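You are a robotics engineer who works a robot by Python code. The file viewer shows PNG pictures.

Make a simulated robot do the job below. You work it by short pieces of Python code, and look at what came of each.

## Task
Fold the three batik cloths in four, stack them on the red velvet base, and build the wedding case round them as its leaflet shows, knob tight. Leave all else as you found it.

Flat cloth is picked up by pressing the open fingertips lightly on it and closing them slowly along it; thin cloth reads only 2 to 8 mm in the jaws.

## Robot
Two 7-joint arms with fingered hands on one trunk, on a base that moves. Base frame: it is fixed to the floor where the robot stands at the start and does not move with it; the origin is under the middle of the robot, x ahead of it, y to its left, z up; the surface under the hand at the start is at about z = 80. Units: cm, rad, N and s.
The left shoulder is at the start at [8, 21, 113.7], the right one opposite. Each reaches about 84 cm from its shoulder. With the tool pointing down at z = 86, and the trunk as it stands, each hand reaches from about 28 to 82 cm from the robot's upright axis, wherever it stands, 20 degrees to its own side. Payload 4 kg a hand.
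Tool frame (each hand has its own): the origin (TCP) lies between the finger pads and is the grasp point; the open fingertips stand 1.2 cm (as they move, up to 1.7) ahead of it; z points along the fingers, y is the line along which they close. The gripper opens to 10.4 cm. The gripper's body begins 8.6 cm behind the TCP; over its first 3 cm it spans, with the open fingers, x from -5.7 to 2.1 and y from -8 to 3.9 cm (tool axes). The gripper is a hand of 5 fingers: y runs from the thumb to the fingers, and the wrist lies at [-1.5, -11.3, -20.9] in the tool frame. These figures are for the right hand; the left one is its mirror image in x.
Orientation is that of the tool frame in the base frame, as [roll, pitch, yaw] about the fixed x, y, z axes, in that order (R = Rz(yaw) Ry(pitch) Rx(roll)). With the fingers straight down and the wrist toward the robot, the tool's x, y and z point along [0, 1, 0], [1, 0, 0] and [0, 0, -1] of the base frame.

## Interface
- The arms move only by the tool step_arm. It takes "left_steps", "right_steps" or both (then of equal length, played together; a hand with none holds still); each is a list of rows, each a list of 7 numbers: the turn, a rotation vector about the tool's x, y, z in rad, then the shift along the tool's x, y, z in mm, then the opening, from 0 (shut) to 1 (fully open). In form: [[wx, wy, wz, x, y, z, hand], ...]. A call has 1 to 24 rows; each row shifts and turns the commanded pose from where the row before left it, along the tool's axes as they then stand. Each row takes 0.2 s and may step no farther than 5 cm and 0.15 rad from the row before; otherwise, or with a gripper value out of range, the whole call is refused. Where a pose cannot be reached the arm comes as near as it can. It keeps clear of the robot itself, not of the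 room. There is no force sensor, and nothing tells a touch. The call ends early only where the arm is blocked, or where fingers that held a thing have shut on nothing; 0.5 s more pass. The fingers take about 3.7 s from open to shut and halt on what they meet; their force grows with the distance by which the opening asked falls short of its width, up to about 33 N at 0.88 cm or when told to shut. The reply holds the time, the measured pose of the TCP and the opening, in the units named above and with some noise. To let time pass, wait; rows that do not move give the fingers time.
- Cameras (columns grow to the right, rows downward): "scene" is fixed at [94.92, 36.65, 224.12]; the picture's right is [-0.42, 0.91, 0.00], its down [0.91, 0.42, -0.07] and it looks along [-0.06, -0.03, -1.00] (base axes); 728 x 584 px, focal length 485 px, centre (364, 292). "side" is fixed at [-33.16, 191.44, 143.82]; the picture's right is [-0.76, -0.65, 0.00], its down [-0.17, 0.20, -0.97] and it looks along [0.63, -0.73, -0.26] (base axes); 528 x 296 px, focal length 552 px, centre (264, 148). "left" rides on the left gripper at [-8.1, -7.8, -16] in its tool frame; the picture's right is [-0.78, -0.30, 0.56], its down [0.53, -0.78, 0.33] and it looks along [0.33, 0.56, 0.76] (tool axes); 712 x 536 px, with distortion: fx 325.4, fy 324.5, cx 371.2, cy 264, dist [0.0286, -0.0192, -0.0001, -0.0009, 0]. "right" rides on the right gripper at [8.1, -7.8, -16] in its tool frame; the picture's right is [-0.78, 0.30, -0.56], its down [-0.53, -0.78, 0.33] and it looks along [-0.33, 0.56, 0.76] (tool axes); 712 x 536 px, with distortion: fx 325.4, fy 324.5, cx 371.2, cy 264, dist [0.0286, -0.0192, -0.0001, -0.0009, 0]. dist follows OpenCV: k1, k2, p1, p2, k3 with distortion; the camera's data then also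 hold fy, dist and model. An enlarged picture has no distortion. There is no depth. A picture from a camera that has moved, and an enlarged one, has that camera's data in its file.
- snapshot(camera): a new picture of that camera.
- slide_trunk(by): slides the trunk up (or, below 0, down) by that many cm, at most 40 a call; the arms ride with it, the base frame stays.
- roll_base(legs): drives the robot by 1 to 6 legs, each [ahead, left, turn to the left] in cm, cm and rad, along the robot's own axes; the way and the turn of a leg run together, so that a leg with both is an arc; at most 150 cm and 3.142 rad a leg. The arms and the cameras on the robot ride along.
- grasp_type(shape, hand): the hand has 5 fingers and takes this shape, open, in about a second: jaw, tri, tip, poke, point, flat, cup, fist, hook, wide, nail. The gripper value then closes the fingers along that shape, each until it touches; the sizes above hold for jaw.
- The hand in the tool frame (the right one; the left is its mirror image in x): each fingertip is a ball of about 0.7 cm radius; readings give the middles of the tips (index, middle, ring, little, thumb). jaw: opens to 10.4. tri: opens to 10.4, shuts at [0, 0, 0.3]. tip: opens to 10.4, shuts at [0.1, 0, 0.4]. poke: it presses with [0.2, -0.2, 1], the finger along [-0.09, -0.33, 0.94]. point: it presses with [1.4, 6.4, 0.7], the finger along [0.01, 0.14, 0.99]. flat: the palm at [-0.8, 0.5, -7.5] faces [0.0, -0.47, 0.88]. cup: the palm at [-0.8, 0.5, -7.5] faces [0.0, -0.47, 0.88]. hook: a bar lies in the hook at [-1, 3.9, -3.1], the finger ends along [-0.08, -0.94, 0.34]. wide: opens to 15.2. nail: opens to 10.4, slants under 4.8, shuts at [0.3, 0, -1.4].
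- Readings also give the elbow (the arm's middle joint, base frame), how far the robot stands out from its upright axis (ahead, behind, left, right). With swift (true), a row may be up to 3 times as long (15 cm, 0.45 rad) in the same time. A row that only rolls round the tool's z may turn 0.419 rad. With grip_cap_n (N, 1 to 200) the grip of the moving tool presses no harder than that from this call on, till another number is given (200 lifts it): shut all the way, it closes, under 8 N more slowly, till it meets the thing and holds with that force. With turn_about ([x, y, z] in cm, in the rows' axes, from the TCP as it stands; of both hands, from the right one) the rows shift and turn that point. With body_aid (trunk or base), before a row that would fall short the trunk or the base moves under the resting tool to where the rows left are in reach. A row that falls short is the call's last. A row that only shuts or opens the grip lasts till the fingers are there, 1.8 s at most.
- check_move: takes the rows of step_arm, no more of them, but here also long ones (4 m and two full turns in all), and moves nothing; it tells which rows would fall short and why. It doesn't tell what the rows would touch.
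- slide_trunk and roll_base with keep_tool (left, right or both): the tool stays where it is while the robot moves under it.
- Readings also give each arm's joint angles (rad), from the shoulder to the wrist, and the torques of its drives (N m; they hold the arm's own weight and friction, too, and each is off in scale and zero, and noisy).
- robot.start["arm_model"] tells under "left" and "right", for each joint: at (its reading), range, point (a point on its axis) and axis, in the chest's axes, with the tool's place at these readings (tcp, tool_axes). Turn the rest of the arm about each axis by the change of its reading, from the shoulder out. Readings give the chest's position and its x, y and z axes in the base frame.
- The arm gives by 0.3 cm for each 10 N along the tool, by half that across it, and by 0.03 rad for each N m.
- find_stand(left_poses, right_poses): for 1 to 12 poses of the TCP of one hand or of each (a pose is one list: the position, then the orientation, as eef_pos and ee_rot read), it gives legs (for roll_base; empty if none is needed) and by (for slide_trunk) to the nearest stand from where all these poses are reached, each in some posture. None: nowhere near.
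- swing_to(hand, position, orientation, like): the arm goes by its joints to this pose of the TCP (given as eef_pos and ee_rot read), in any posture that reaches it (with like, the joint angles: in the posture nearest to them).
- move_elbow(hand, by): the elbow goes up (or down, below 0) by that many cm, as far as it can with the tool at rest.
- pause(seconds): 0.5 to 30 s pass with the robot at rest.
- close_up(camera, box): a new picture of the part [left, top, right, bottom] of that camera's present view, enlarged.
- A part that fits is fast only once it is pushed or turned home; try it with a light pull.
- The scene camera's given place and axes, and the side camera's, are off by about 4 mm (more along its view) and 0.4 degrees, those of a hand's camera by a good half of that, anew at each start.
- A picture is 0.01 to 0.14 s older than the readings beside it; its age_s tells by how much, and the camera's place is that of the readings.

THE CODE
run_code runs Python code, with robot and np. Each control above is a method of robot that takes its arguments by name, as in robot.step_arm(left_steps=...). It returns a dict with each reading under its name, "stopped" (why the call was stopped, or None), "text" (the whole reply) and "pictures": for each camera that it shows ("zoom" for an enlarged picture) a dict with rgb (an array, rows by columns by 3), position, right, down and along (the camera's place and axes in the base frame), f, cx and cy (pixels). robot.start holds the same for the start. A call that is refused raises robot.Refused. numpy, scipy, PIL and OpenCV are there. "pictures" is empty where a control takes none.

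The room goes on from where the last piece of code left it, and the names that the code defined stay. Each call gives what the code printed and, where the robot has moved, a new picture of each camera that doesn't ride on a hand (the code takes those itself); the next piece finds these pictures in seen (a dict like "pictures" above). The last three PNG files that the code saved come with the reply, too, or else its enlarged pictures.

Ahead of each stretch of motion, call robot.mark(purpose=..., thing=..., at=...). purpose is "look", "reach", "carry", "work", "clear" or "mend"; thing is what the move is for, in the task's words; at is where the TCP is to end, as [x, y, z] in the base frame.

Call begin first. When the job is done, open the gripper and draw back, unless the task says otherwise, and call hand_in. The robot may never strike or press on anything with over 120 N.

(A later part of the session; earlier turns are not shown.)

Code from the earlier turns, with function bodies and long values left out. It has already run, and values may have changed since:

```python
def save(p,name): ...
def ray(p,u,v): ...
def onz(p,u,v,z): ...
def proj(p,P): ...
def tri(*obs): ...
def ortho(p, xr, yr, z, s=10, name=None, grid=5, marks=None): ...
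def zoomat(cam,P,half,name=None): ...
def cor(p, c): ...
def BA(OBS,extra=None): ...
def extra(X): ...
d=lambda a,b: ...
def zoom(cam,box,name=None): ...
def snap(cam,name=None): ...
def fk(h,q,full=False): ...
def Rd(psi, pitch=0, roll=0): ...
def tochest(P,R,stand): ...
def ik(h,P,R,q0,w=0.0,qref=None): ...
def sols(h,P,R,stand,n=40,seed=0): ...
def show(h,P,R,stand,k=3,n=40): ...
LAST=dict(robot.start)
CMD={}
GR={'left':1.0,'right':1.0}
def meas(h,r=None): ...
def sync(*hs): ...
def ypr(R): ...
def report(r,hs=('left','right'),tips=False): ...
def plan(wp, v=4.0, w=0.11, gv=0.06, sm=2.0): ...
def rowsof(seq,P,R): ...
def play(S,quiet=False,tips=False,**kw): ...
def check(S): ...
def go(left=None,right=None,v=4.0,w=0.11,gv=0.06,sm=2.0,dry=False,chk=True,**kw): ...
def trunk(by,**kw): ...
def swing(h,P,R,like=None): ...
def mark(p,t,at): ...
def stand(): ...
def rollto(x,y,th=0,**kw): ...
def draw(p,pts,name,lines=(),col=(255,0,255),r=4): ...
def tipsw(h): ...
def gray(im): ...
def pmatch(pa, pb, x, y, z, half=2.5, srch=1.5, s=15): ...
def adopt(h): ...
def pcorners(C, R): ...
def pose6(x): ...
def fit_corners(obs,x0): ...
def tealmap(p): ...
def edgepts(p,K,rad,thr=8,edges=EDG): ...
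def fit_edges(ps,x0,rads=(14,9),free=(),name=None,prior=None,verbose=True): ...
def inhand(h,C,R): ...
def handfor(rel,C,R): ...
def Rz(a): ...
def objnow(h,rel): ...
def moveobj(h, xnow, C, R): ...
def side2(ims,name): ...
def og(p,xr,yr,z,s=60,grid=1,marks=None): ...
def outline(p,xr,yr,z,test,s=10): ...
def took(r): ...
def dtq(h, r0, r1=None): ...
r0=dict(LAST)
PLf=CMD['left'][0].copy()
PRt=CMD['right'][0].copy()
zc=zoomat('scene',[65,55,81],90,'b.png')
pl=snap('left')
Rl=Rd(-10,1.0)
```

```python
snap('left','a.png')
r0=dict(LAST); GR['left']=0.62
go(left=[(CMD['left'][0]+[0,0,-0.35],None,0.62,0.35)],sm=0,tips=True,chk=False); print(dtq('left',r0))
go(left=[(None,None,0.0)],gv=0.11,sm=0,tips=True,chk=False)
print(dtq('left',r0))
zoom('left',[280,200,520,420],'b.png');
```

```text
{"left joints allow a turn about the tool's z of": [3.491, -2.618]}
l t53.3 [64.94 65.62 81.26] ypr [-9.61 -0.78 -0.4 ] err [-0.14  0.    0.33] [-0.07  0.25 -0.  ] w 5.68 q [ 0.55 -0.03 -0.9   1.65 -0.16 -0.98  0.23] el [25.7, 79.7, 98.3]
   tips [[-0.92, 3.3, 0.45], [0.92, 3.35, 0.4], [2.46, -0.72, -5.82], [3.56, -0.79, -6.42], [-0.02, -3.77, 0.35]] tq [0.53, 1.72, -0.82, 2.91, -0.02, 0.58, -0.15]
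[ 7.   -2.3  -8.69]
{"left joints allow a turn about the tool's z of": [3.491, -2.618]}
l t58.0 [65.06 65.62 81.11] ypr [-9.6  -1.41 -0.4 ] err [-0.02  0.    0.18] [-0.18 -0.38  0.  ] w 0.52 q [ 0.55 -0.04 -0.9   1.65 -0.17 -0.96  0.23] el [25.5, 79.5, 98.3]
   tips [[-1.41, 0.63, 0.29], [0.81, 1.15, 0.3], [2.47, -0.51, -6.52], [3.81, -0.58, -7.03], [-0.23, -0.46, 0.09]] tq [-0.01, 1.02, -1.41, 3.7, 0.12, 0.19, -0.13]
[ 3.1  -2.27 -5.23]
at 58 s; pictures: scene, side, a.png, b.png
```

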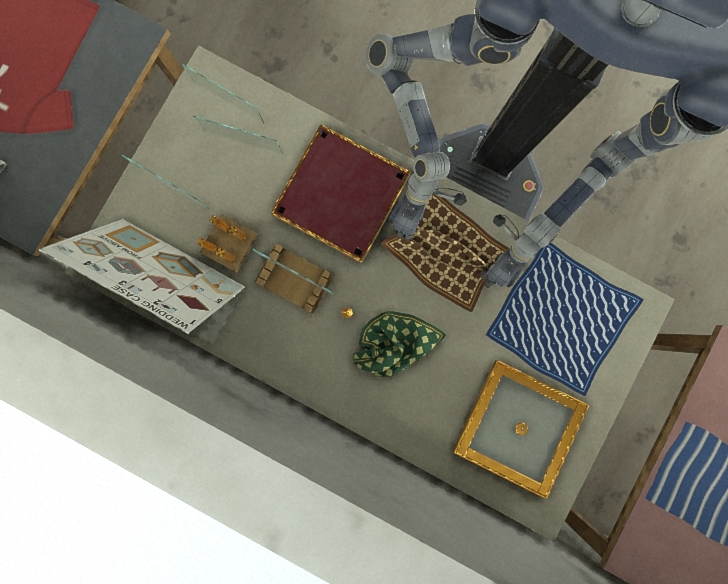

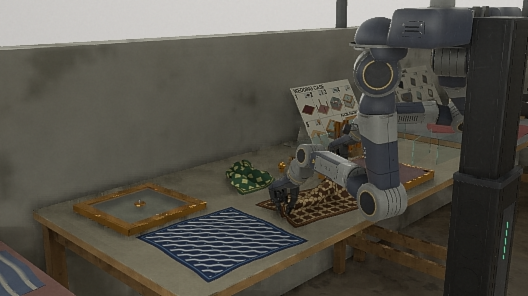

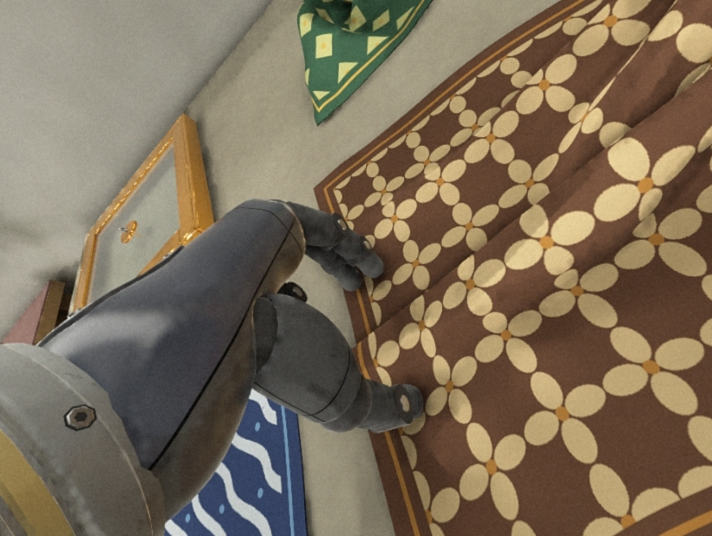

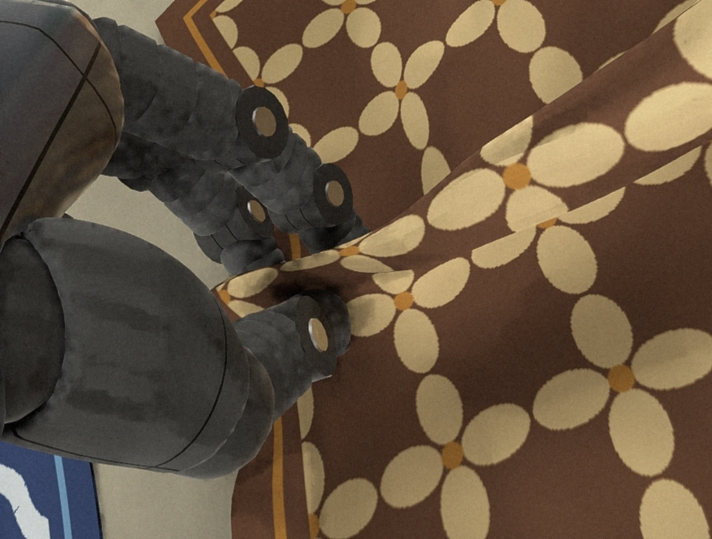

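```python
mark('work','brown batik cloth, first fold',[64.6,37.6,97])
go(left=[([65.1,65.9,88],Rd(-5),0,1.5),([65.2,66.2,97],Rd(-2),0,2)],right=[([64.6,37.8,90],None,0),([64.6,37.6,97],None,0,2)],tips=True)
side2([snap('left')['rgb'],snap('right')['rgb']],'a.png')
zoomat('side',[65,53,88],90,'b.png');
```

```text
{"left joints allow a turn about the tool's z of": [4.014, -0.698], "right joints allow a turn about the tool's z of": [0.873, -3.84]}
l t61.0 [65.17 66.16 96.96] ypr [-1.88 -0.02 -0.23] err [-0.03 -0.04 -0.04] [-0.23 -0.02  0.12] w 0.32 q [ 0.35  0.33 -0.89  1.98 -0.07 -1.63  0.54] el [36.0, 83.9, 99.39]
   tips [[-0.83, 0.86, 0.41], [0.95, 1.11, 0.3], [2.47, -0.51, -6.52], [3.81, -0.58, -7.03], [0.09, -0.54, 0.08]] tq [0.33, 6.26, 0.77, 4.79, -0.3, 0.73, -0.16]
r t61.0 [64.53 37.61 96.88] ypr [-1.99 -0.02  0.29] err [-0.07  0.01 -0.12] [ 0.29 -0.03  0.01] w 0.32 q [ 1.23  0.93 -1.69  2.08  0.46 -1.35  0.86] el [34.3, 14.1, 110.3]
   tips [[0.84, 1.2, 0.38], [-0.9, 0.33, 0.05], [-2.51, -0.54, -6.63], [-3.7, -0.63, -7.02], [0.24, 0.14, -0.02]] tq [0.95, 8.86, 3.82, 3.48, -0.69, 0.55, -0.04]
at 62 s; pictures: scene, side, a.png, b.png
```

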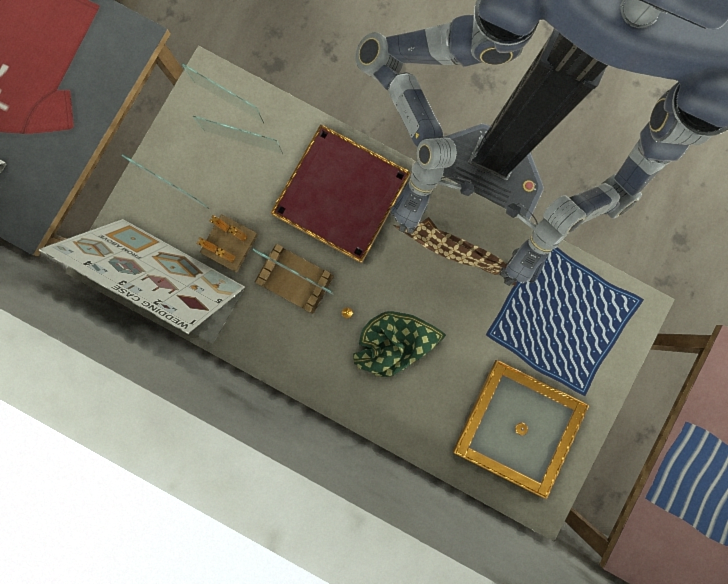

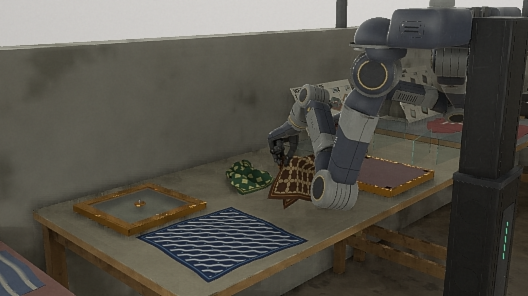

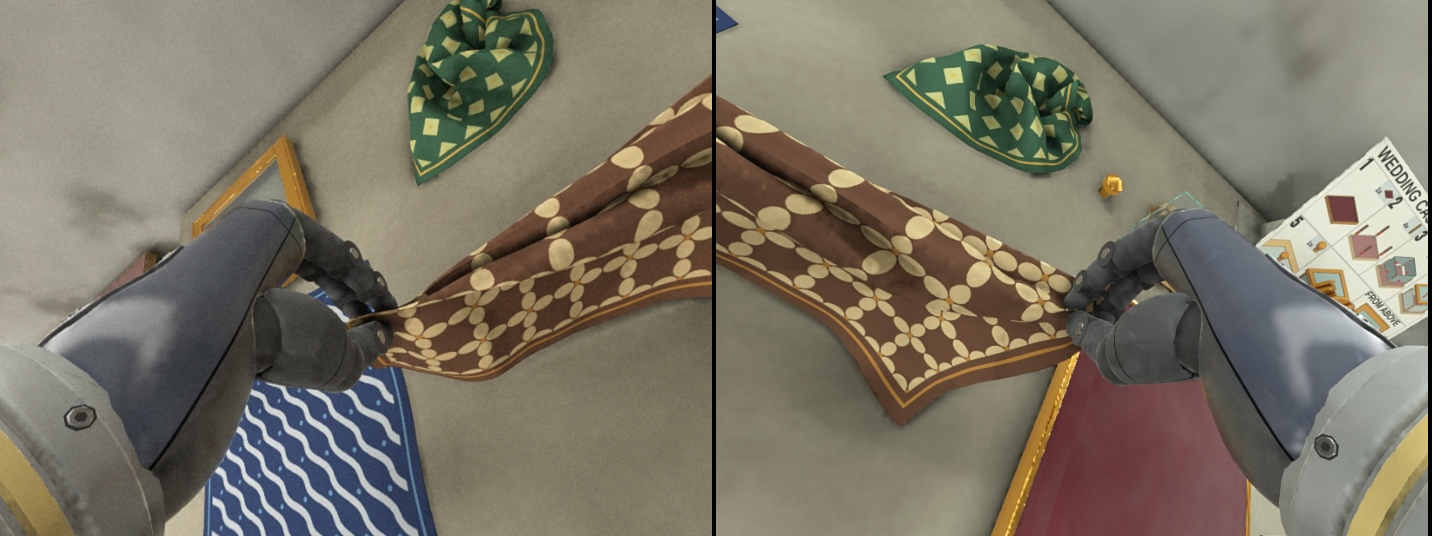

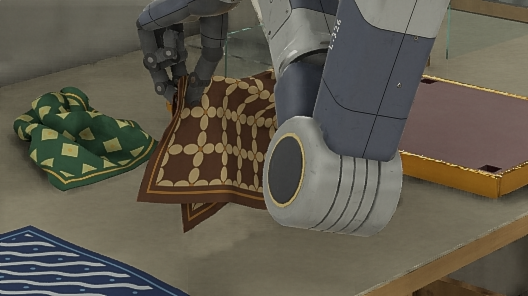

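```python
zc=zoomat('scene',[65,52,90],75,'a.png')
zs=zoomat('side',[65,62,88],44,'b.png')
pr=snap('right','c.png')
```

```text
at 62 s; pictures: a.png, b.png, c.png
```

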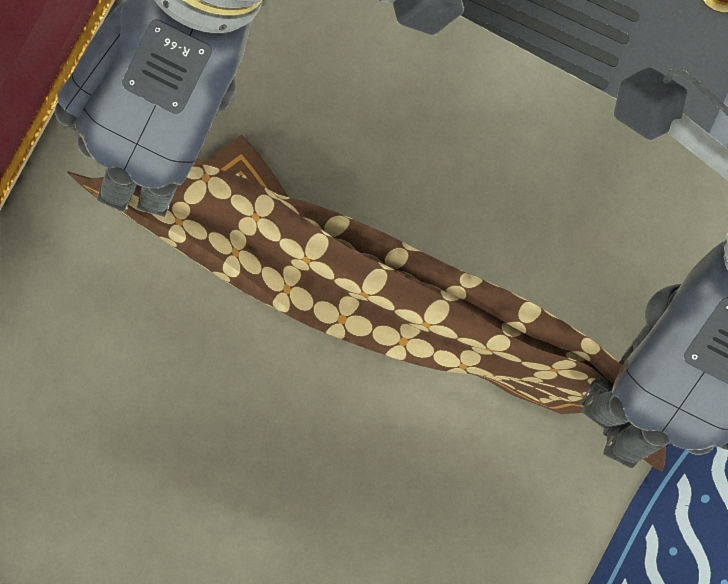

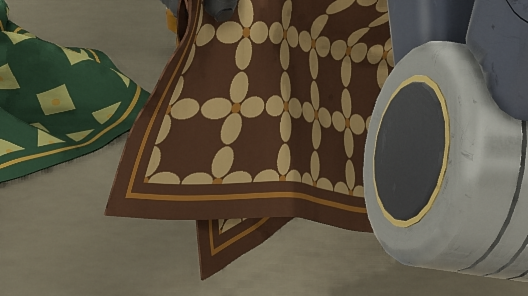

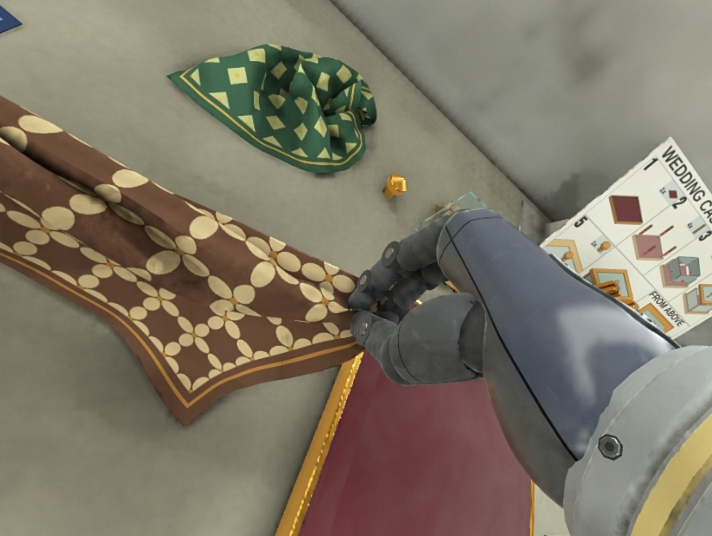

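```python
print('NR',tri((zc,245,136),(pr,185,425)))
print('L1',tri((zc,664,472),(zs,105,216)))
print('L2',tri((zc,560,413),(zs,201,281)))
for z in (81,83,85): print(z,onz(zc,67,171,z),onz(zs,201,281,z))
```

```text
NR (array([57.26, 42.03, 81.19]), [0.15, 0.15])
L1 (array([66.6 , 72.74, 86.87]), [0.02, 0.02])
L2 (array([65.07, 66.8 , 82.05]), [0.08, 0.08])
81 [63.99 33.07 81.  ] [66.8  64.73 81.  ]
83 [64.42 33.12 83.  ] [63.62 68.76 83.  ]
85 [64.86 33.17 85.  ] [60.44 72.79 85.  ]
at 62 s; pictures: none, as the robot has not moved
```

```python
mark('work','brown batik cloth, first fold',[73,37.6,82.6])
def two(x,z,pitch,g=0,v=None,yl=66.2,yr=37.6): return ([x+0.6,yl,z],Rd(-2,pitch),g,v),([x,yr,z],Rd(-2,pitch),g,v)
W=[two(56,97.5,-8,v=2),two(60,93,-14,v=2),two(68,85.5,-25,v=2),two(73.5,82.6,-30,v=1.5)]
go(left=[w[0] for w in W],right=[w[1] for w in W],tips=True)
side2([snap('left')['rgb'],snap('right')['rgb']],'a.png')
zc=zoomat('scene',[65,53,82],90,'b.png');
```

```text
{"left joints allow a turn about the tool's z of": [1.047, -1.047], "right joints allow a turn about the tool's z of": [1.396, -1.047]}
l t66.0 [74.05 66.17 82.5 ] ypr [-2.12 30.   -0.13] err [-0.05 -0.03 -0.1 ] [-0.11  0.   -0.05] w 0.28 q [ 0.07  0.77 -0.71  0.91  0.41 -1.43  0.44] el [48.0, 82.1, 105.5]
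   tips [[-0.69, 0.83, 0.39], [0.95, 1.11, 0.3], [2.47, -0.51, -6.52], [3.81, -0.58, -7.03], [0.15, -0.65, 0.18]] tq [0.32, 12.94, 0.92, 4.94, 0.02, 0.34, -0.2]
r t66.0 [73.44 37.7  82.48] ypr [-1.67 29.83  0.53] err [-0.06  0.1  -0.12] [ 0.45 -0.19  0.06] w 0.32 q [ 0.59  0.98 -1.44  1.02  0.94 -1.25  0.49] el [47.5, 21.8, 111.3]
   tips [[0.84, 1.2, 0.38], [-0.9, 0.33, 0.05], [-2.51, -0.54, -6.63], [-3.7, -0.63, -7.02], [0.24, 0.14, -0.02]] tq [0.97, 14.43, 3.67, 3.28, -0.19, 0.27, -0.02]
at 66 s; pictures: scene, side, a.png, b.png
```

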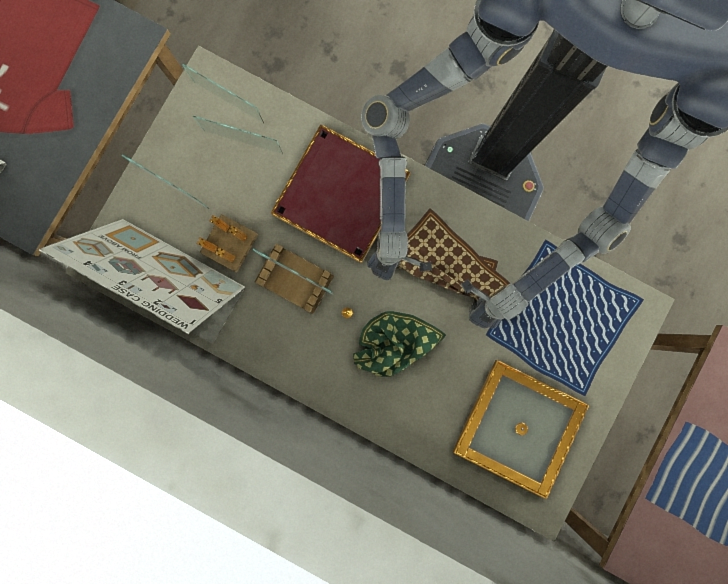

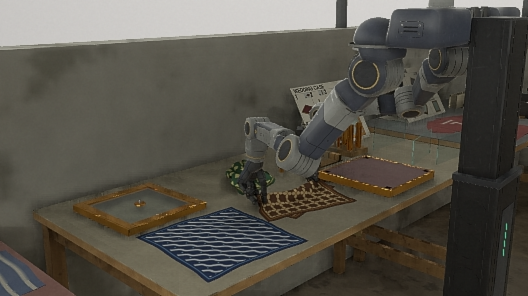

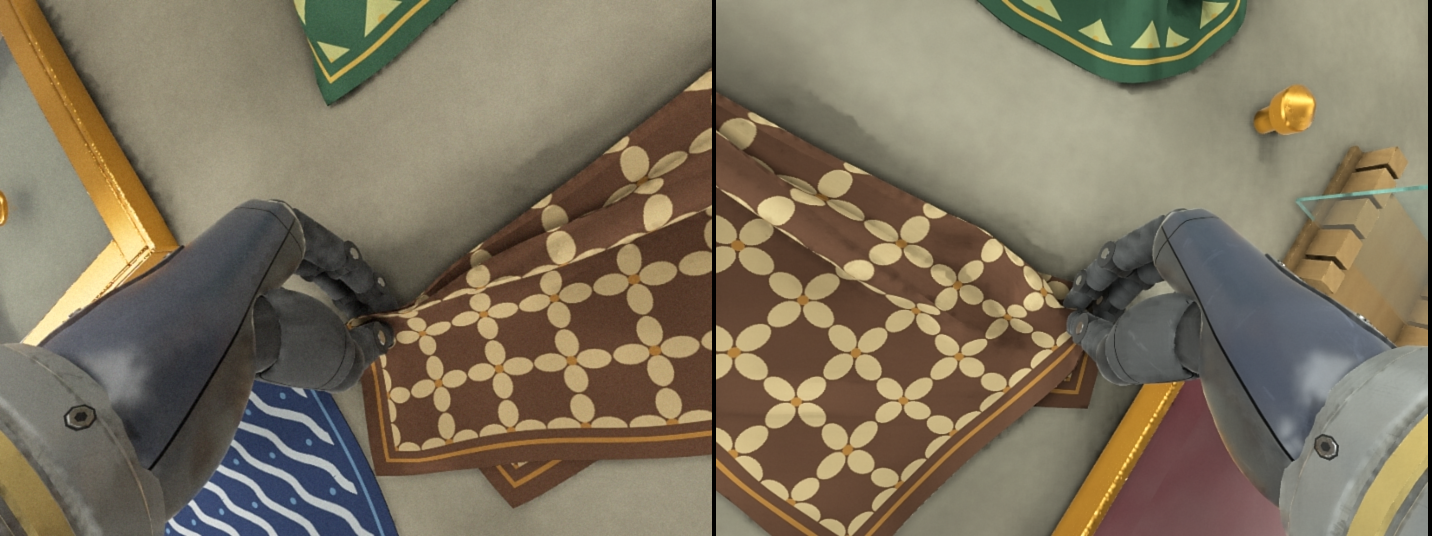

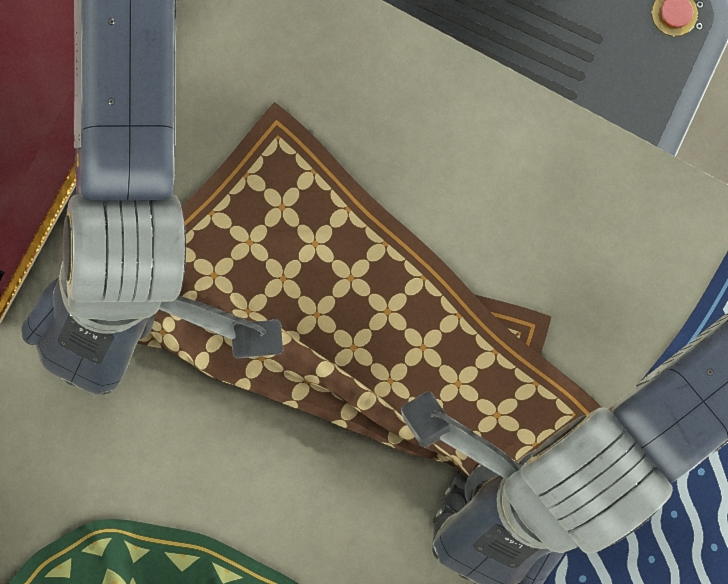

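```python
mark('mend','brown batik cloth, skewed first fold',[73.5,37.6,90])
a=CMD['left'][0].copy(); b=CMD['right'][0].copy()
go(left=[(a,None,0.25),(a+[1,0,3],None,0.36,2)],right=[(b,None,0.25),(b+[1,0,3],None,0.36,2)],sm=1.5)
trunk(6.5)
rollto(10,55)
zc=zoomat('scene',[65,53,82],90,'b.png')
pl=snap('left');pr=snap('right')
side2([pl['rgb'],pr['rgb']],'a.png')
```

```text
{"left joints allow a turn about the tool's z of": [1.222, -1.047], "right joints allow a turn about the tool's z of": [1.396, -1.222]}
l t68.9 [75.04 66.16 85.51] ypr [-2.12 30.   -0.13] err [-0.06 -0.04 -0.09] [-0.11  0.   -0.05] w 3.72 q [ 0.09  0.82 -0.72  0.93  0.46 -1.49  0.45] el [49.3, 82.5, 106.7]
r t68.9 [74.47 37.67 85.51] ypr [-1.67 29.71  0.53] err [-0.03  0.07 -0.09] [ 0.45 -0.3   0.06] w 3.48 q [ 0.58  1.03 -1.4   1.04  0.97 -1.32  0.49] el [48.3, 21.6, 112.5]
chest [20.76, 58.48, 134.7] None
base [  9.97  55.01  -0.42 134.7 ] None
at 72 s; pictures: scene, side, b.png, a.png
```

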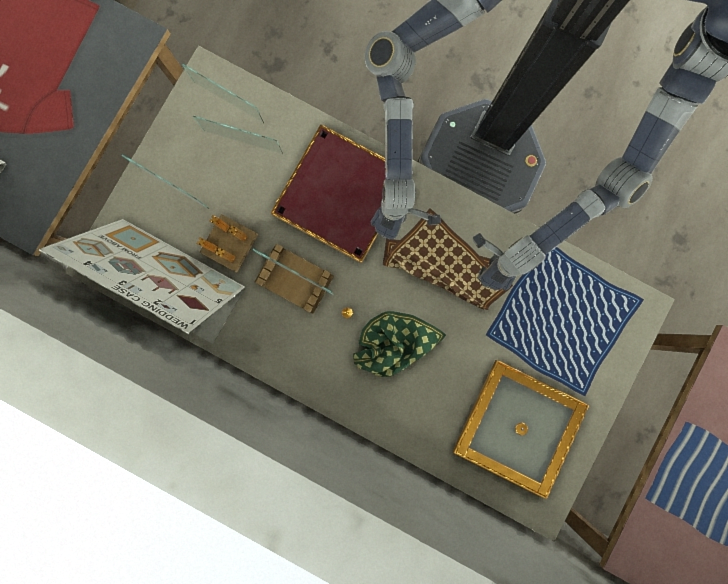

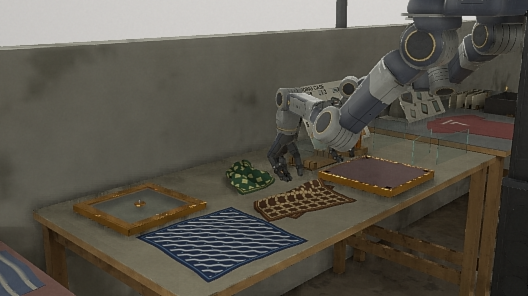

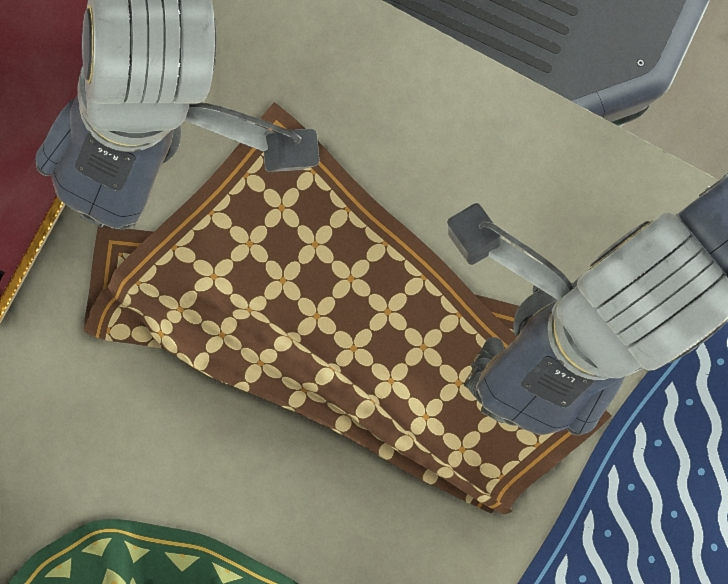

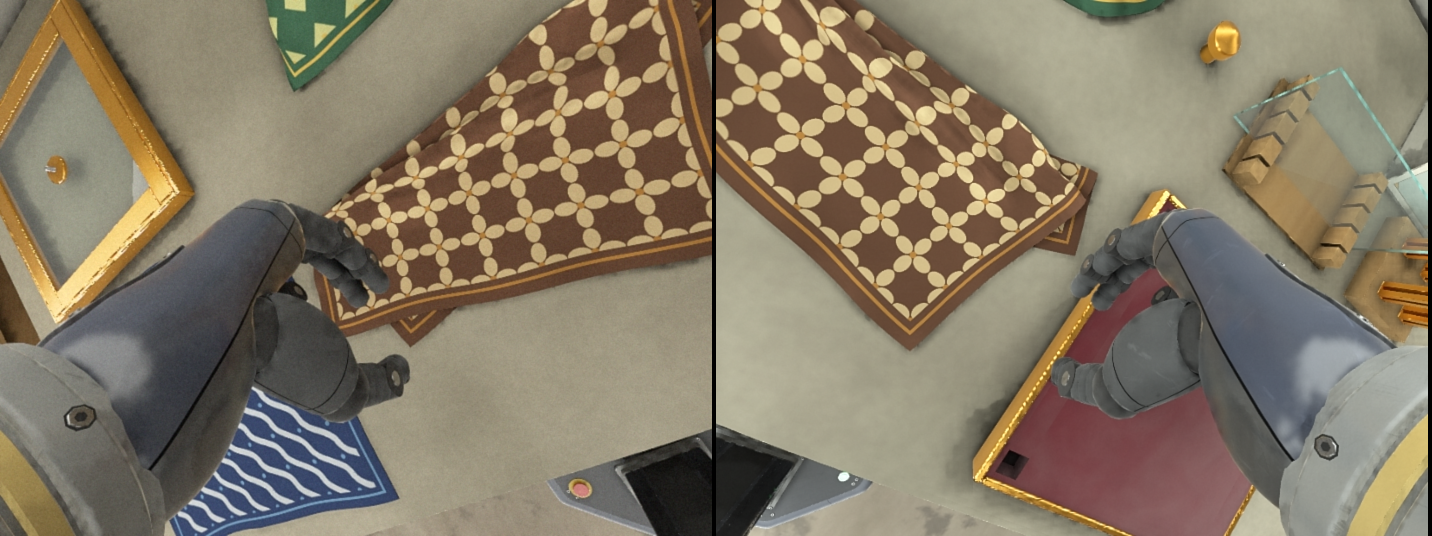

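```python
side2([og(pl,(50,80),(54,76),80.3,s=20,grid=2),og(zc,(50,80),(32,76),80.3,s=20,grid=2)],'a.png')
print(onz(pr,193,350,80.2),onz(zc,275,102,80.2),onz(pl,412,347,80.2),onz(zc,612,415,80.2))
```

```text
[54.58 41.16 80.2 ] [54.45 41.21 80.2 ] [60.39 66.39 80.2 ] [65.22 73.55 80.2 ]
at 72 s; pictures: a.png
```

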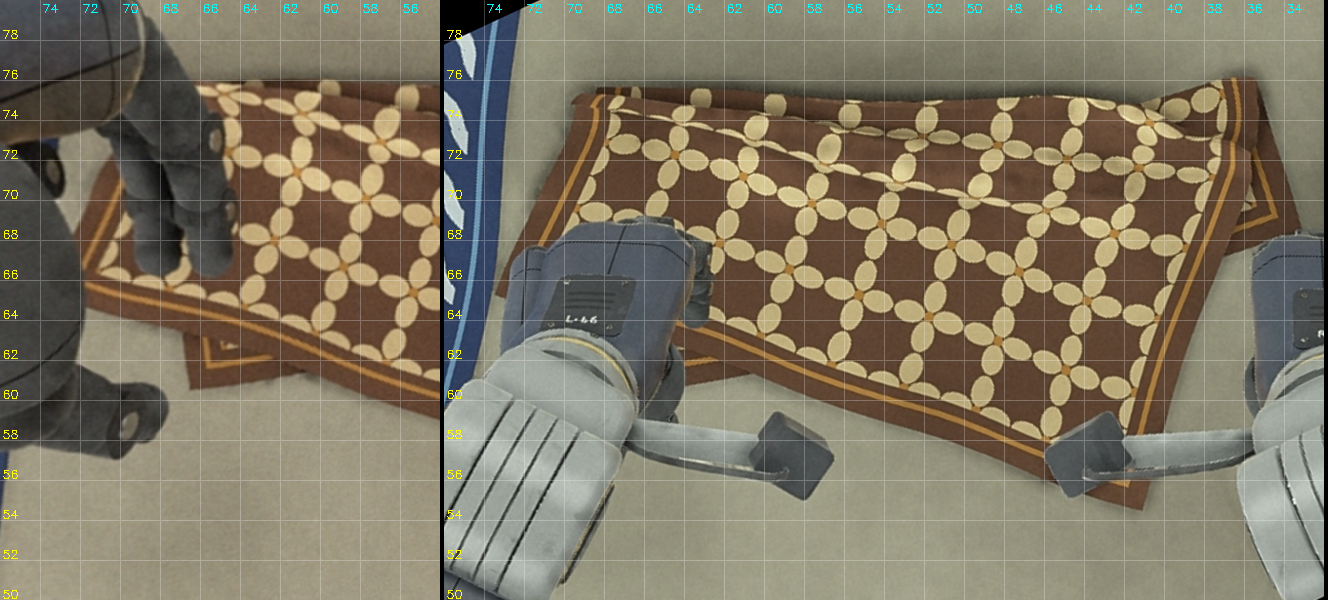

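```python
def u(a): return np.array([np.cos(np.radians(a)),np.sin(np.radians(a)),0])
def pinch(spots,g=0.3,z=80.93,hover=84,pitch=0.8,via=None,gv=0.1):
    # spots: hand -> (x,y,psi)
    wp={}
    for h,s in spots.items():
        zz=s[3] if len(s)>3 else z
        R=Rd(s[2],pitch); wp[h]=(via[h] if via else [])+[([s[0],s[1],hover+zz-z],R,g,3.5),([s[0],s[1],zz+1.2],R,g,1.5),([s[0],s[1],zz],R,g,0.6)]
    go(**wp,sm=1.5)
def shut(hs=('left','right'),gv=0.1):
    go(**{h:[(None,None,0.0)] for h in hs},gv=gv,sm=0,tips=True,chk=False)
def hands(name='a.png',box=None):
    if box is None: ps=[snap('left'),snap('right')]
    else: ps=[zoom('left',box),zoom('right',[742-box[2],box[1],742-box[0],box[3]])]
    side2([p['rgb'] for p in ps],name); return ps
cR=np.array([54.5,41.2,0])+3.3*u(26.4); cL=np.array([65.2,73.5,0])+3.3*u(-62.6)
mark('mend','brown batik cloth, top corners',[cR[0],cR[1],81])
pinch({'left':(cL[0],cL[1],-62.6),'right':(cR[0],cR[1],26.4)})
hands('a.png',[280,200,520,420]);
```

```text
{"left joints allow a turn about the tool's z of": [0.349, -2.618], "right joints allow a turn about the tool's z of": [2.967, -0.349]}
l t75.5 [66.83 70.68 81.29] ypr [-62.39  -0.72   0.17] err [0.11 0.11 0.36] [ 0.15 -0.12  0.22] w 3.2 q [ 0.38  0.66 -0.65  0.66  1.09 -0.99 -1.37] el [33.7, 83.4, 110.2]
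r t75.5 [57.45 42.81 81.31] ypr [26.31 -0.61 -0.  ] err [-0.01  0.14  0.38] [-0.09  0.17 -0.09] w 3.04 q [ 1.01  0.63 -1.86  1.35  0.42 -0.59  0.35] el [25.7, 17.7, 110.8]
at 75 s; pictures: scene, side, a.png
```

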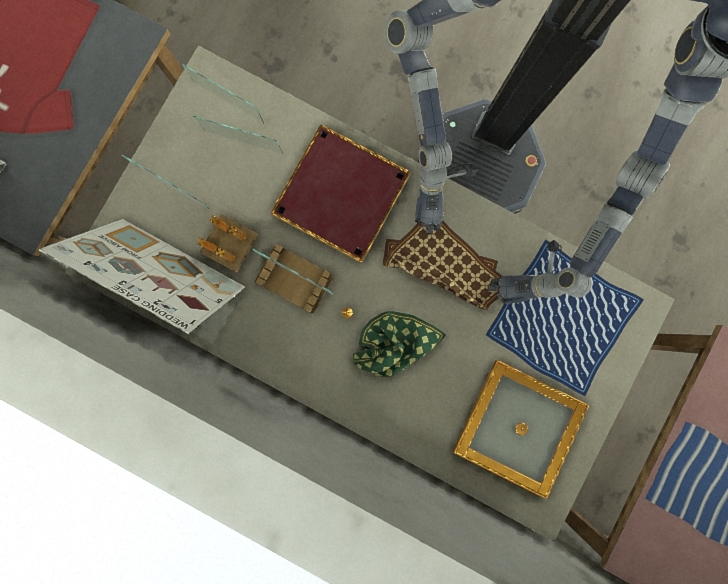

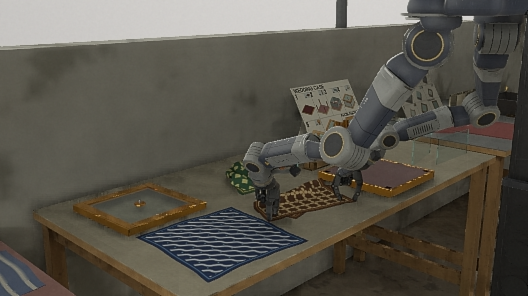

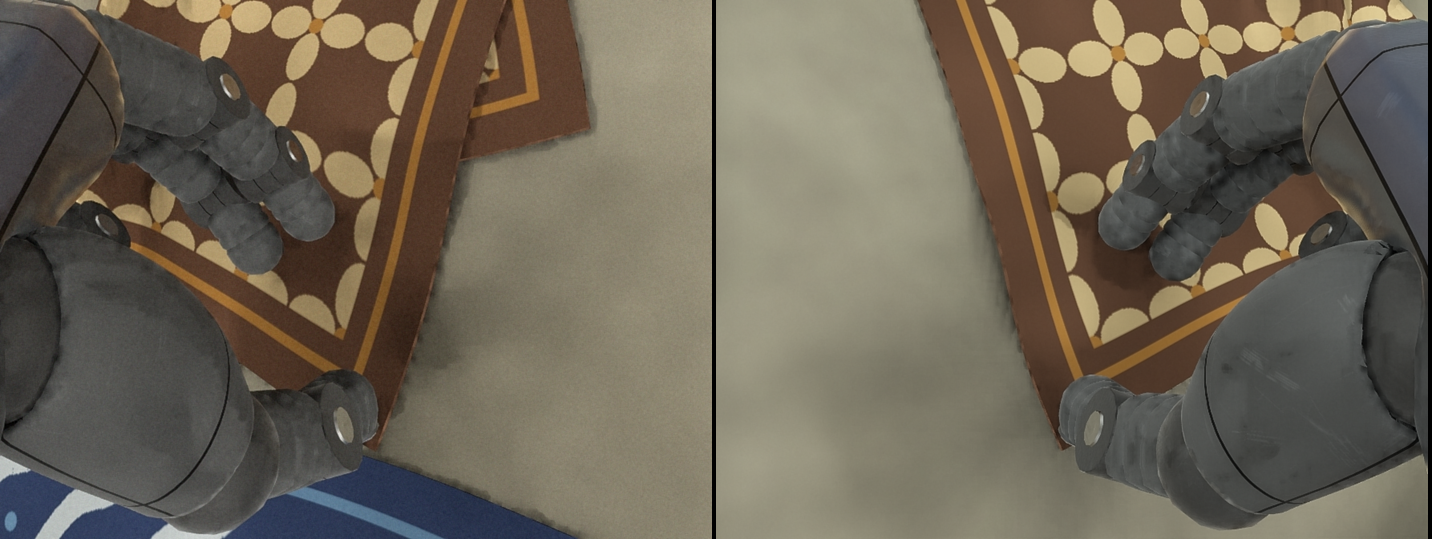

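```python
shut()
hands('a.png',[280,200,520,420]);
```

```text
{"left joints allow a turn about the tool's z of": [0.349, -2.618], "right joints allow a turn about the tool's z of": [2.967, -0.349], 'stopped in row 1 (left hand)': 'the held thing left the tool; the commanded pose is now the measured one'}
STOPPED stopped in row 1 (left hand): the held thing left the tool; the commanded pose is now the measured one
l t77.2 [67.01 70.63 81.31] ypr [-62.39  -1.01   0.23] err [0.29 0.06 0.38] [-0.08 -0.3   0.22] w 1.96 q [ 0.38  0.66 -0.65  0.66  1.09 -0.99 -1.37] el [33.7, 83.4, 110.1]
   tips [[-0.93, 2.01, 0.41], [0.88, 1.83, 0.45], [2.55, -0.69, -5.44], [3.74, -0.77, -6.17], [0.01, -1.9, 0.31]] tq [0.38, 9.94, 0.4, 4.37, 0.39, 0.33, -0.18]
r t77.2 [57.6  42.83 81.18] ypr [26.42 -1.12  0.11] err [0.14 0.16 0.25] [ 0.25 -0.24  0.02] w 1.08 q [ 1.02  0.62 -1.87  1.35  0.41 -0.58  0.34] el [25.6, 17.7, 110.7]
   tips [[0.87, 0.96, 0.3], [-0.88, 1.01, 0.28], [-2.5, -0.55, -6.34], [-3.74, -0.73, -6.75], [0.08, -0.8, 0.13]] tq [1.42, 7.66, 2.15, 3.99, -0.26, 0.17, -0.05]
time: 77.2
left_eef_pos: [67.01, 70.63, 81.31]
left_ee_rot: [3.124, -0.004, 0.482]
left_gripper_width: 1.96
left_shape: tri
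left_fingertips: [[-0.93, 2.01, 0.41], [0.88, 1.83, 0.45], [2.55, -0.69, -5.44], [3.74, -0.77, -6.17], [0.01, -1.9, 0.31]]
left_joint angles: [0.377, 0.661, -0.651, 0.66, 1.094, -0.995, -1.372]
left_joint torques: [0.38, 9.94, 0.4, 4.37, 0.39, 0.33, -0.18]
left_elbow: [33.7, 83.4, 110.1]
right_eef_pos: [57.6, 42.83, 81.18]
right_ee_rot: [3.122, -0.002, 2.032]
right_gripper_width: 1.08
right_shape: tri
right_fingertips: [[0.87, 0.96, 0.3], [-0.88, 1.01, 0.28], [-2.5, -0.55, -6.34], [-3.74, -0.73, -6.75], [0.08, -0.8, 0.13]]
right_joint angles: [1.016, 0.623, -1.866, 1.351, 0.412, -0.576, 0.344]
right_joint torques: [1.42, 7.66, 2.15, 3.99, -0.26, 0.17, -0.05]
right_elbow: [25.6, 17.7, 110.7]
left joints allow a turn about the tool's z of: [0.349, -2.618]
right joints allow a turn about the tool's z of: [2.967, -0.349]
trunk travel left (down, up): [-72.3, 11.7]
robot x, y, heading: [9.95, 55.01, -0.013]
stands out: [63.0, 27.0, 35.0, 45.0]
chest position: [10.26, 55.12, 134.76]
chest axes: [[1.0, -0.0072, -0.0018], [0.0072, 1.0, 0.0001], [0.0018, -0.0001, 1.0]]
stopped in row 1 (left hand): the held thing left the tool; the commanded pose is now the measured one
Traceback (most recent call last):
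  File "code42", line 2, in <module>
    shut()
    ~~~~^^
  File "code41", line 11, in shut
    go(**{h:[(None,None,0.0)] for h in hs},gv=gv,sm=0,tips=True,chk=False)
    ~~^^^^^^^^^^^^^^^^^^^^^^^^^^^^^^^^^^^^^^^^^^^^^^^^^^^^^^^^^^^^^^^^^^^^
  File "code14", line 71, in go
    return play(S,**kw)
  File "code14", line 56, in play
    if r['stopped']: report(r,hs,True); print(r['text']); sync(*hs); raise RuntimeError('stopped')
                                                                     ^^^^^^^^^^^^^^^^^^^^^^^^^^^^^
RuntimeError: stopped
at 77 s; pictures: scene, side
```

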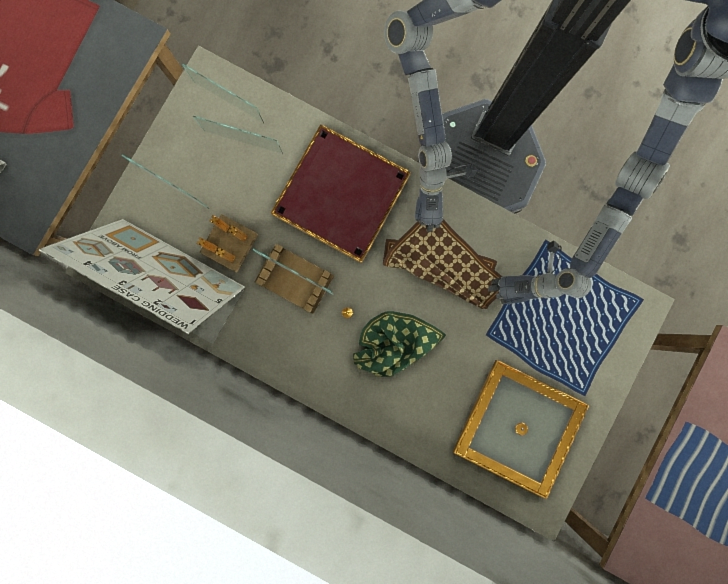

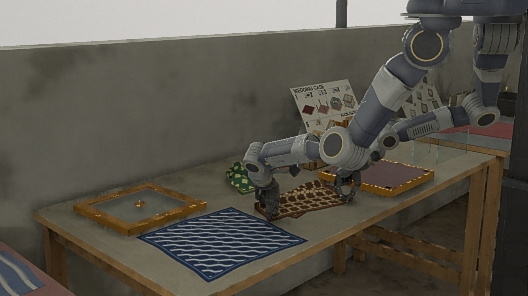

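```python
hands('a.png',[280,200,520,420]);
print(robot.check_move(left_steps=[[0,0,0,0,0,0,0]],right_steps=[[0,0,0,0,0,0,0]])['text']); print(tipsw('left'),tipsw('right'))
```

```text
every row is in reach
left fingertips at the last pose, as now bent (base frame): [[67.1, 68.4, 80.7], [68.6, 69.4, 80.8], [68.8, 72.4, 86.7], [69.8, 73.1, 87.4], [66.0, 72.4, 80.8]]
right fingertips at the last pose, as now bent (base frame): [[58.2, 44.0, 80.8], [58.9, 42.4, 80.8], [58.1, 40.2, 87.3], [58.5, 39.1, 87.9], [56.9, 42.5, 81.0]]
[[67.12 68.41 80.93]
 [68.64 69.41 80.9 ]
 [68.89 72.5  86.75]
 [69.89 73.13 87.48]
 [66.14 72.31 80.97]] [[58.08 44.04 80.9 ]
 [58.9  42.49 80.92]
 [58.11 40.28 87.5 ]
 [58.5  39.09 87.91]
 [56.85 42.55 81.03]]
at 77 s; pictures: scene, side, a.png
```

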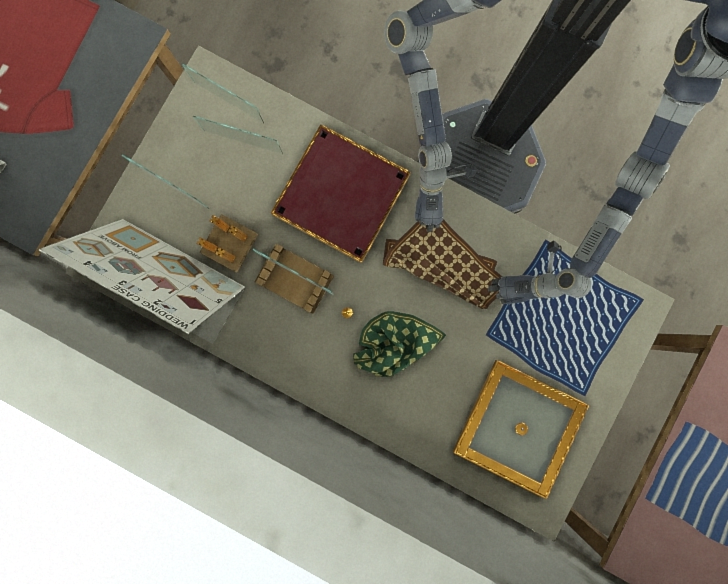

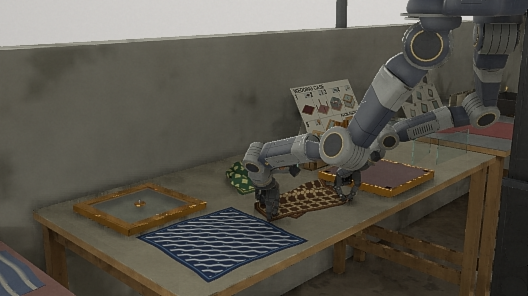

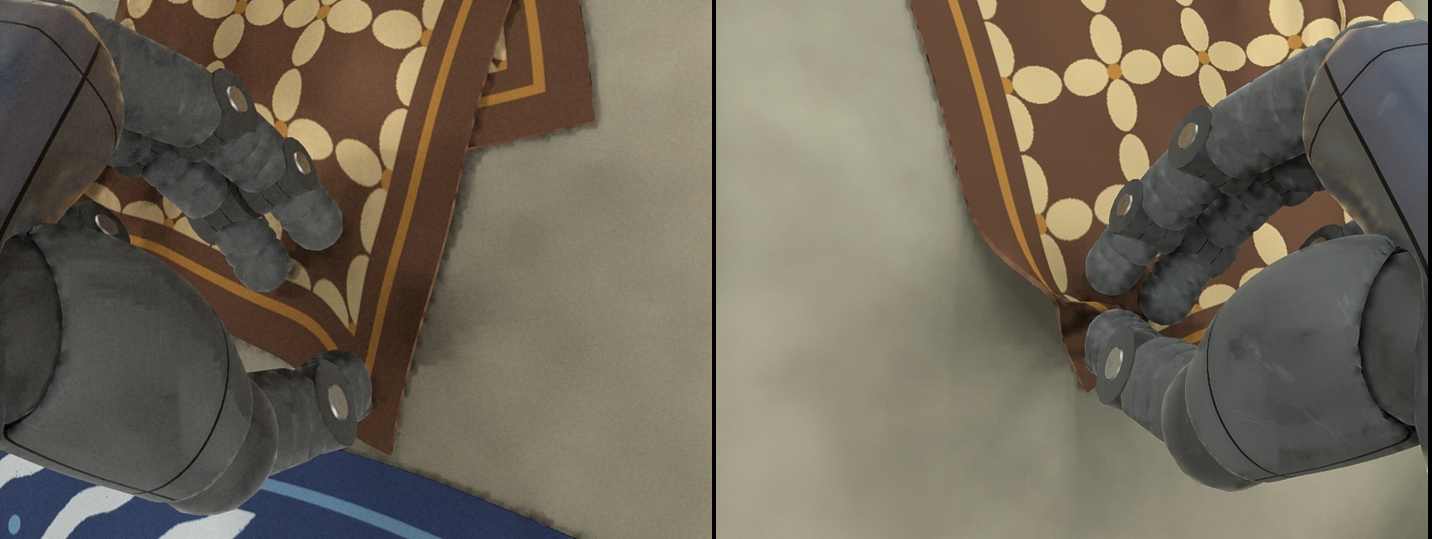

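```python
def shut(hs=('left','right'),**kw):
    try: go(**{h:[(None,None,0.0)] for h in hs},gv=1.1,sm=0,tips=True,chk=False,**kw)
    except RuntimeError: pass
    for h in hs: GR[h]=0.0
GR['left']=0.2;GR['right']=0.1
for h in('left','right'): CMD[h]=(CMD[h][0]+[0,0,-0.12],CMD[h][1])
go(left=[(CMD['left'][0]+[0,0,-0.22],Rd(-62.4,3.5),0.2,0.3)],right=[(CMD['right'][0]+[0,0,-0.1],None,0.1,0.3)],sm=0,chk=False)
shut()
hands('a.png',[280,200,520,420]);
```

```text
{"left joints allow a turn about the tool's z of": [0.349, -2.793], "right joints allow a turn about the tool's z of": [2.967, -0.349]}
l t78.0 [67.06 70.67 81.33] ypr [-62.4   -3.07   0.29] err [0.05 0.04 0.36] [ 0.51 -0.05  0.02] w 2.2 q [ 0.38  0.65 -0.63  0.65  1.13 -0.99 -1.43] el [33.5, 83.4, 110.0]
r t78.0 [57.59 42.84 81.25] ypr [26.42 -1.12  0.11] err [-0.01  0.01  0.29] [ 0. -0.  0.] w 0.96 q [ 1.01  0.62 -1.86  1.35  0.41 -0.58  0.34] el [25.6, 17.8, 110.8]
{"left joints allow a turn about the tool's z of": [0.349, -2.793], "right joints allow a turn about the tool's z of": [2.967, -0.349]}
l t80.2 [67.04 70.78 81.22] ypr [-62.28  -3.19   0.29] err [0.03 0.15 0.25] [ 0.41 -0.11  0.13] w 0.0 q [ 0.38  0.65 -0.63  0.64  1.13 -0.99 -1.43] el [33.5, 83.4, 110.0]
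   tips [[-0.88, -0.12, 0.29], [0.9, -0.25, 0.27], [2.45, -0.73, -6.13], [3.62, -0.82, -6.7], [0.03, -0.23, 0.28]] tq [-0.07, 8.79, 0.33, 3.88, 0.59, 0.22, -0.2]
r t80.2 [57.57 42.92 81.29] ypr [26.42 -1.12  0.11] err [-0.03  0.09  0.33] [ 0. -0. -0.] w 0.0 q [ 1.01  0.62 -1.86  1.35  0.41 -0.58  0.35] el [25.6, 17.8, 110.7]
   tips [[0.75, -0.07, 0.14], [-0.91, 0.47, 0.4], [-2.48, -0.53, -6.43], [-3.63, -0.71, -6.93], [-0.05, -0.49, 0.28]] tq [1.75, 7.89, 2.21, 2.94, -0.3, 0.04, -0.12]
at 80 s; pictures: scene, side, a.png
```

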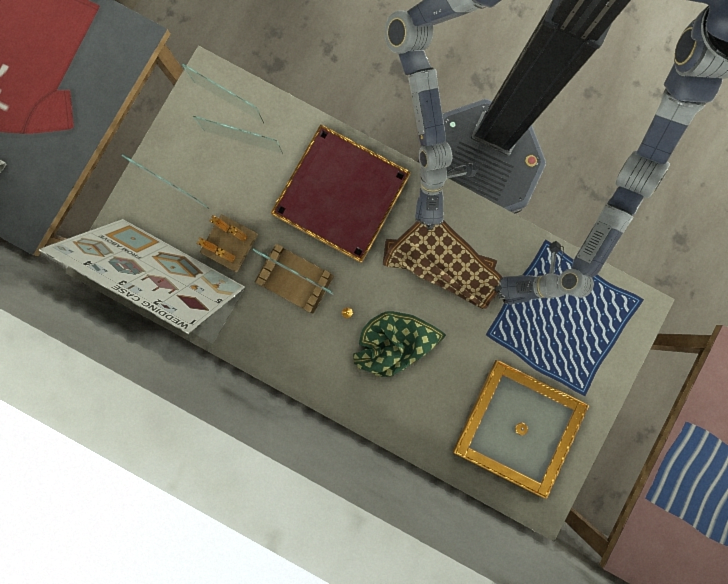

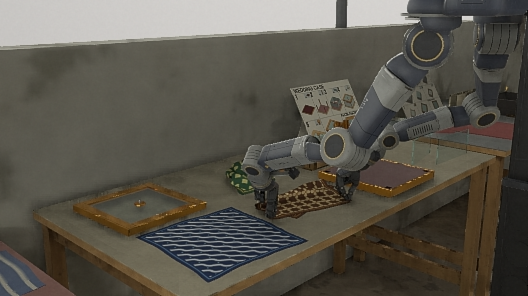

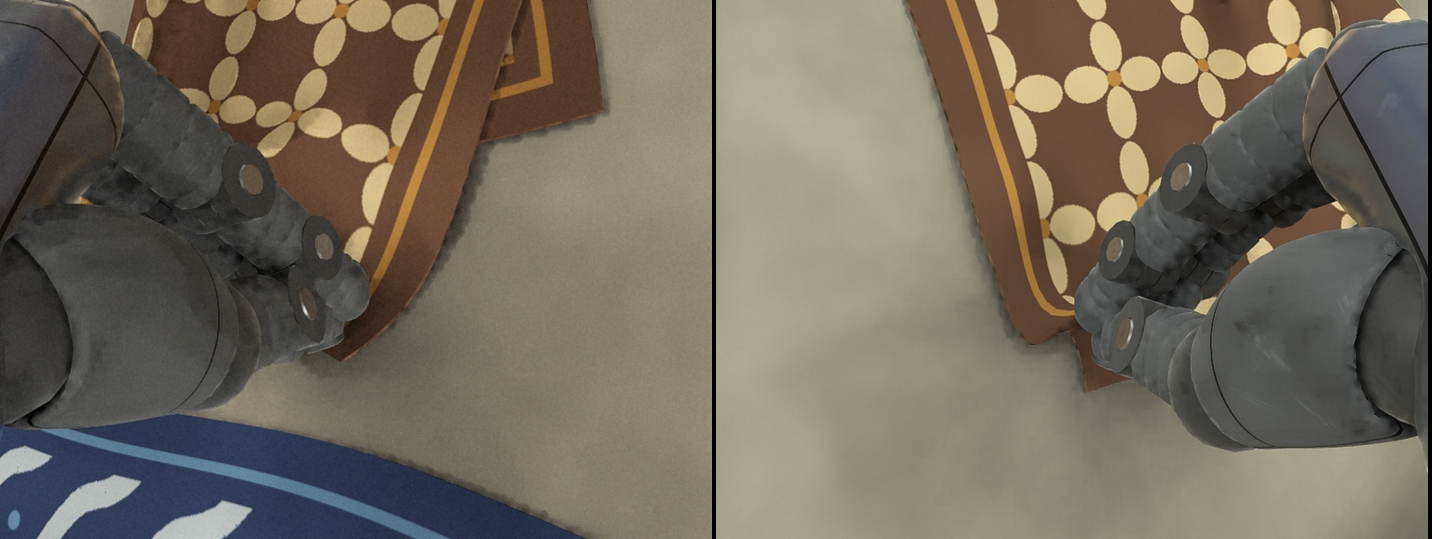

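```python
go(left=[(CMD['left'][0]+[0,0,3.3],None,0,1.2)],right=[(CMD['right'][0]+[0,0,3.3],None,0,1.2)],sm=1,tips=True,chk=False)
pl,pr=hands('a.png',[280,200,520,420]);
zs=zoomat('side',[62,60,82],70,'b.png')
```

```text
{"left joints allow a turn about the tool's z of": [0.524, -2.967], "right joints allow a turn about the tool's z of": [3.142, -0.349]}
l t81.5 [66.94 70.62 84.23] ypr [-62.39  -3.13   0.11] err [-0.07 -0.01 -0.04] [0.38 0.07 0.02] w 0.0 q [ 0.44  0.63 -0.65  0.8   1.07 -1.07 -1.32] el [32.6, 84.0, 109.6]
   tips [[-0.93, 0.47, 0.35], [0.84, 0.23, 0.27], [2.53, -0.68, -5.95], [3.58, -0.82, -6.51], [-0.14, -0.32, 0.31]] tq [0.63, 10.65, 1.35, 5.37, 0.88, 0.26, -0.2]
r t81.5 [57.65 42.85 84.31] ypr [26.31 -0.78  0.11] err [0.05 0.02 0.05] [-0.15  0.31 -0.11] w 0.0 q [ 1.04  0.66 -1.86  1.46  0.43 -0.67  0.35] el [25.6, 16.8, 111.4]
   tips [[0.75, -0.07, 0.14], [-0.91, 0.47, 0.4], [-2.48, -0.42, -6.58], [-3.66, -0.56, -6.99], [-0.05, -0.49, 0.28]] tq [0.93, 7.98, 3.45, 5.16, -0.23, 0.71, -0.02]
at 82 s; pictures: scene, side, a.png, b.png
```

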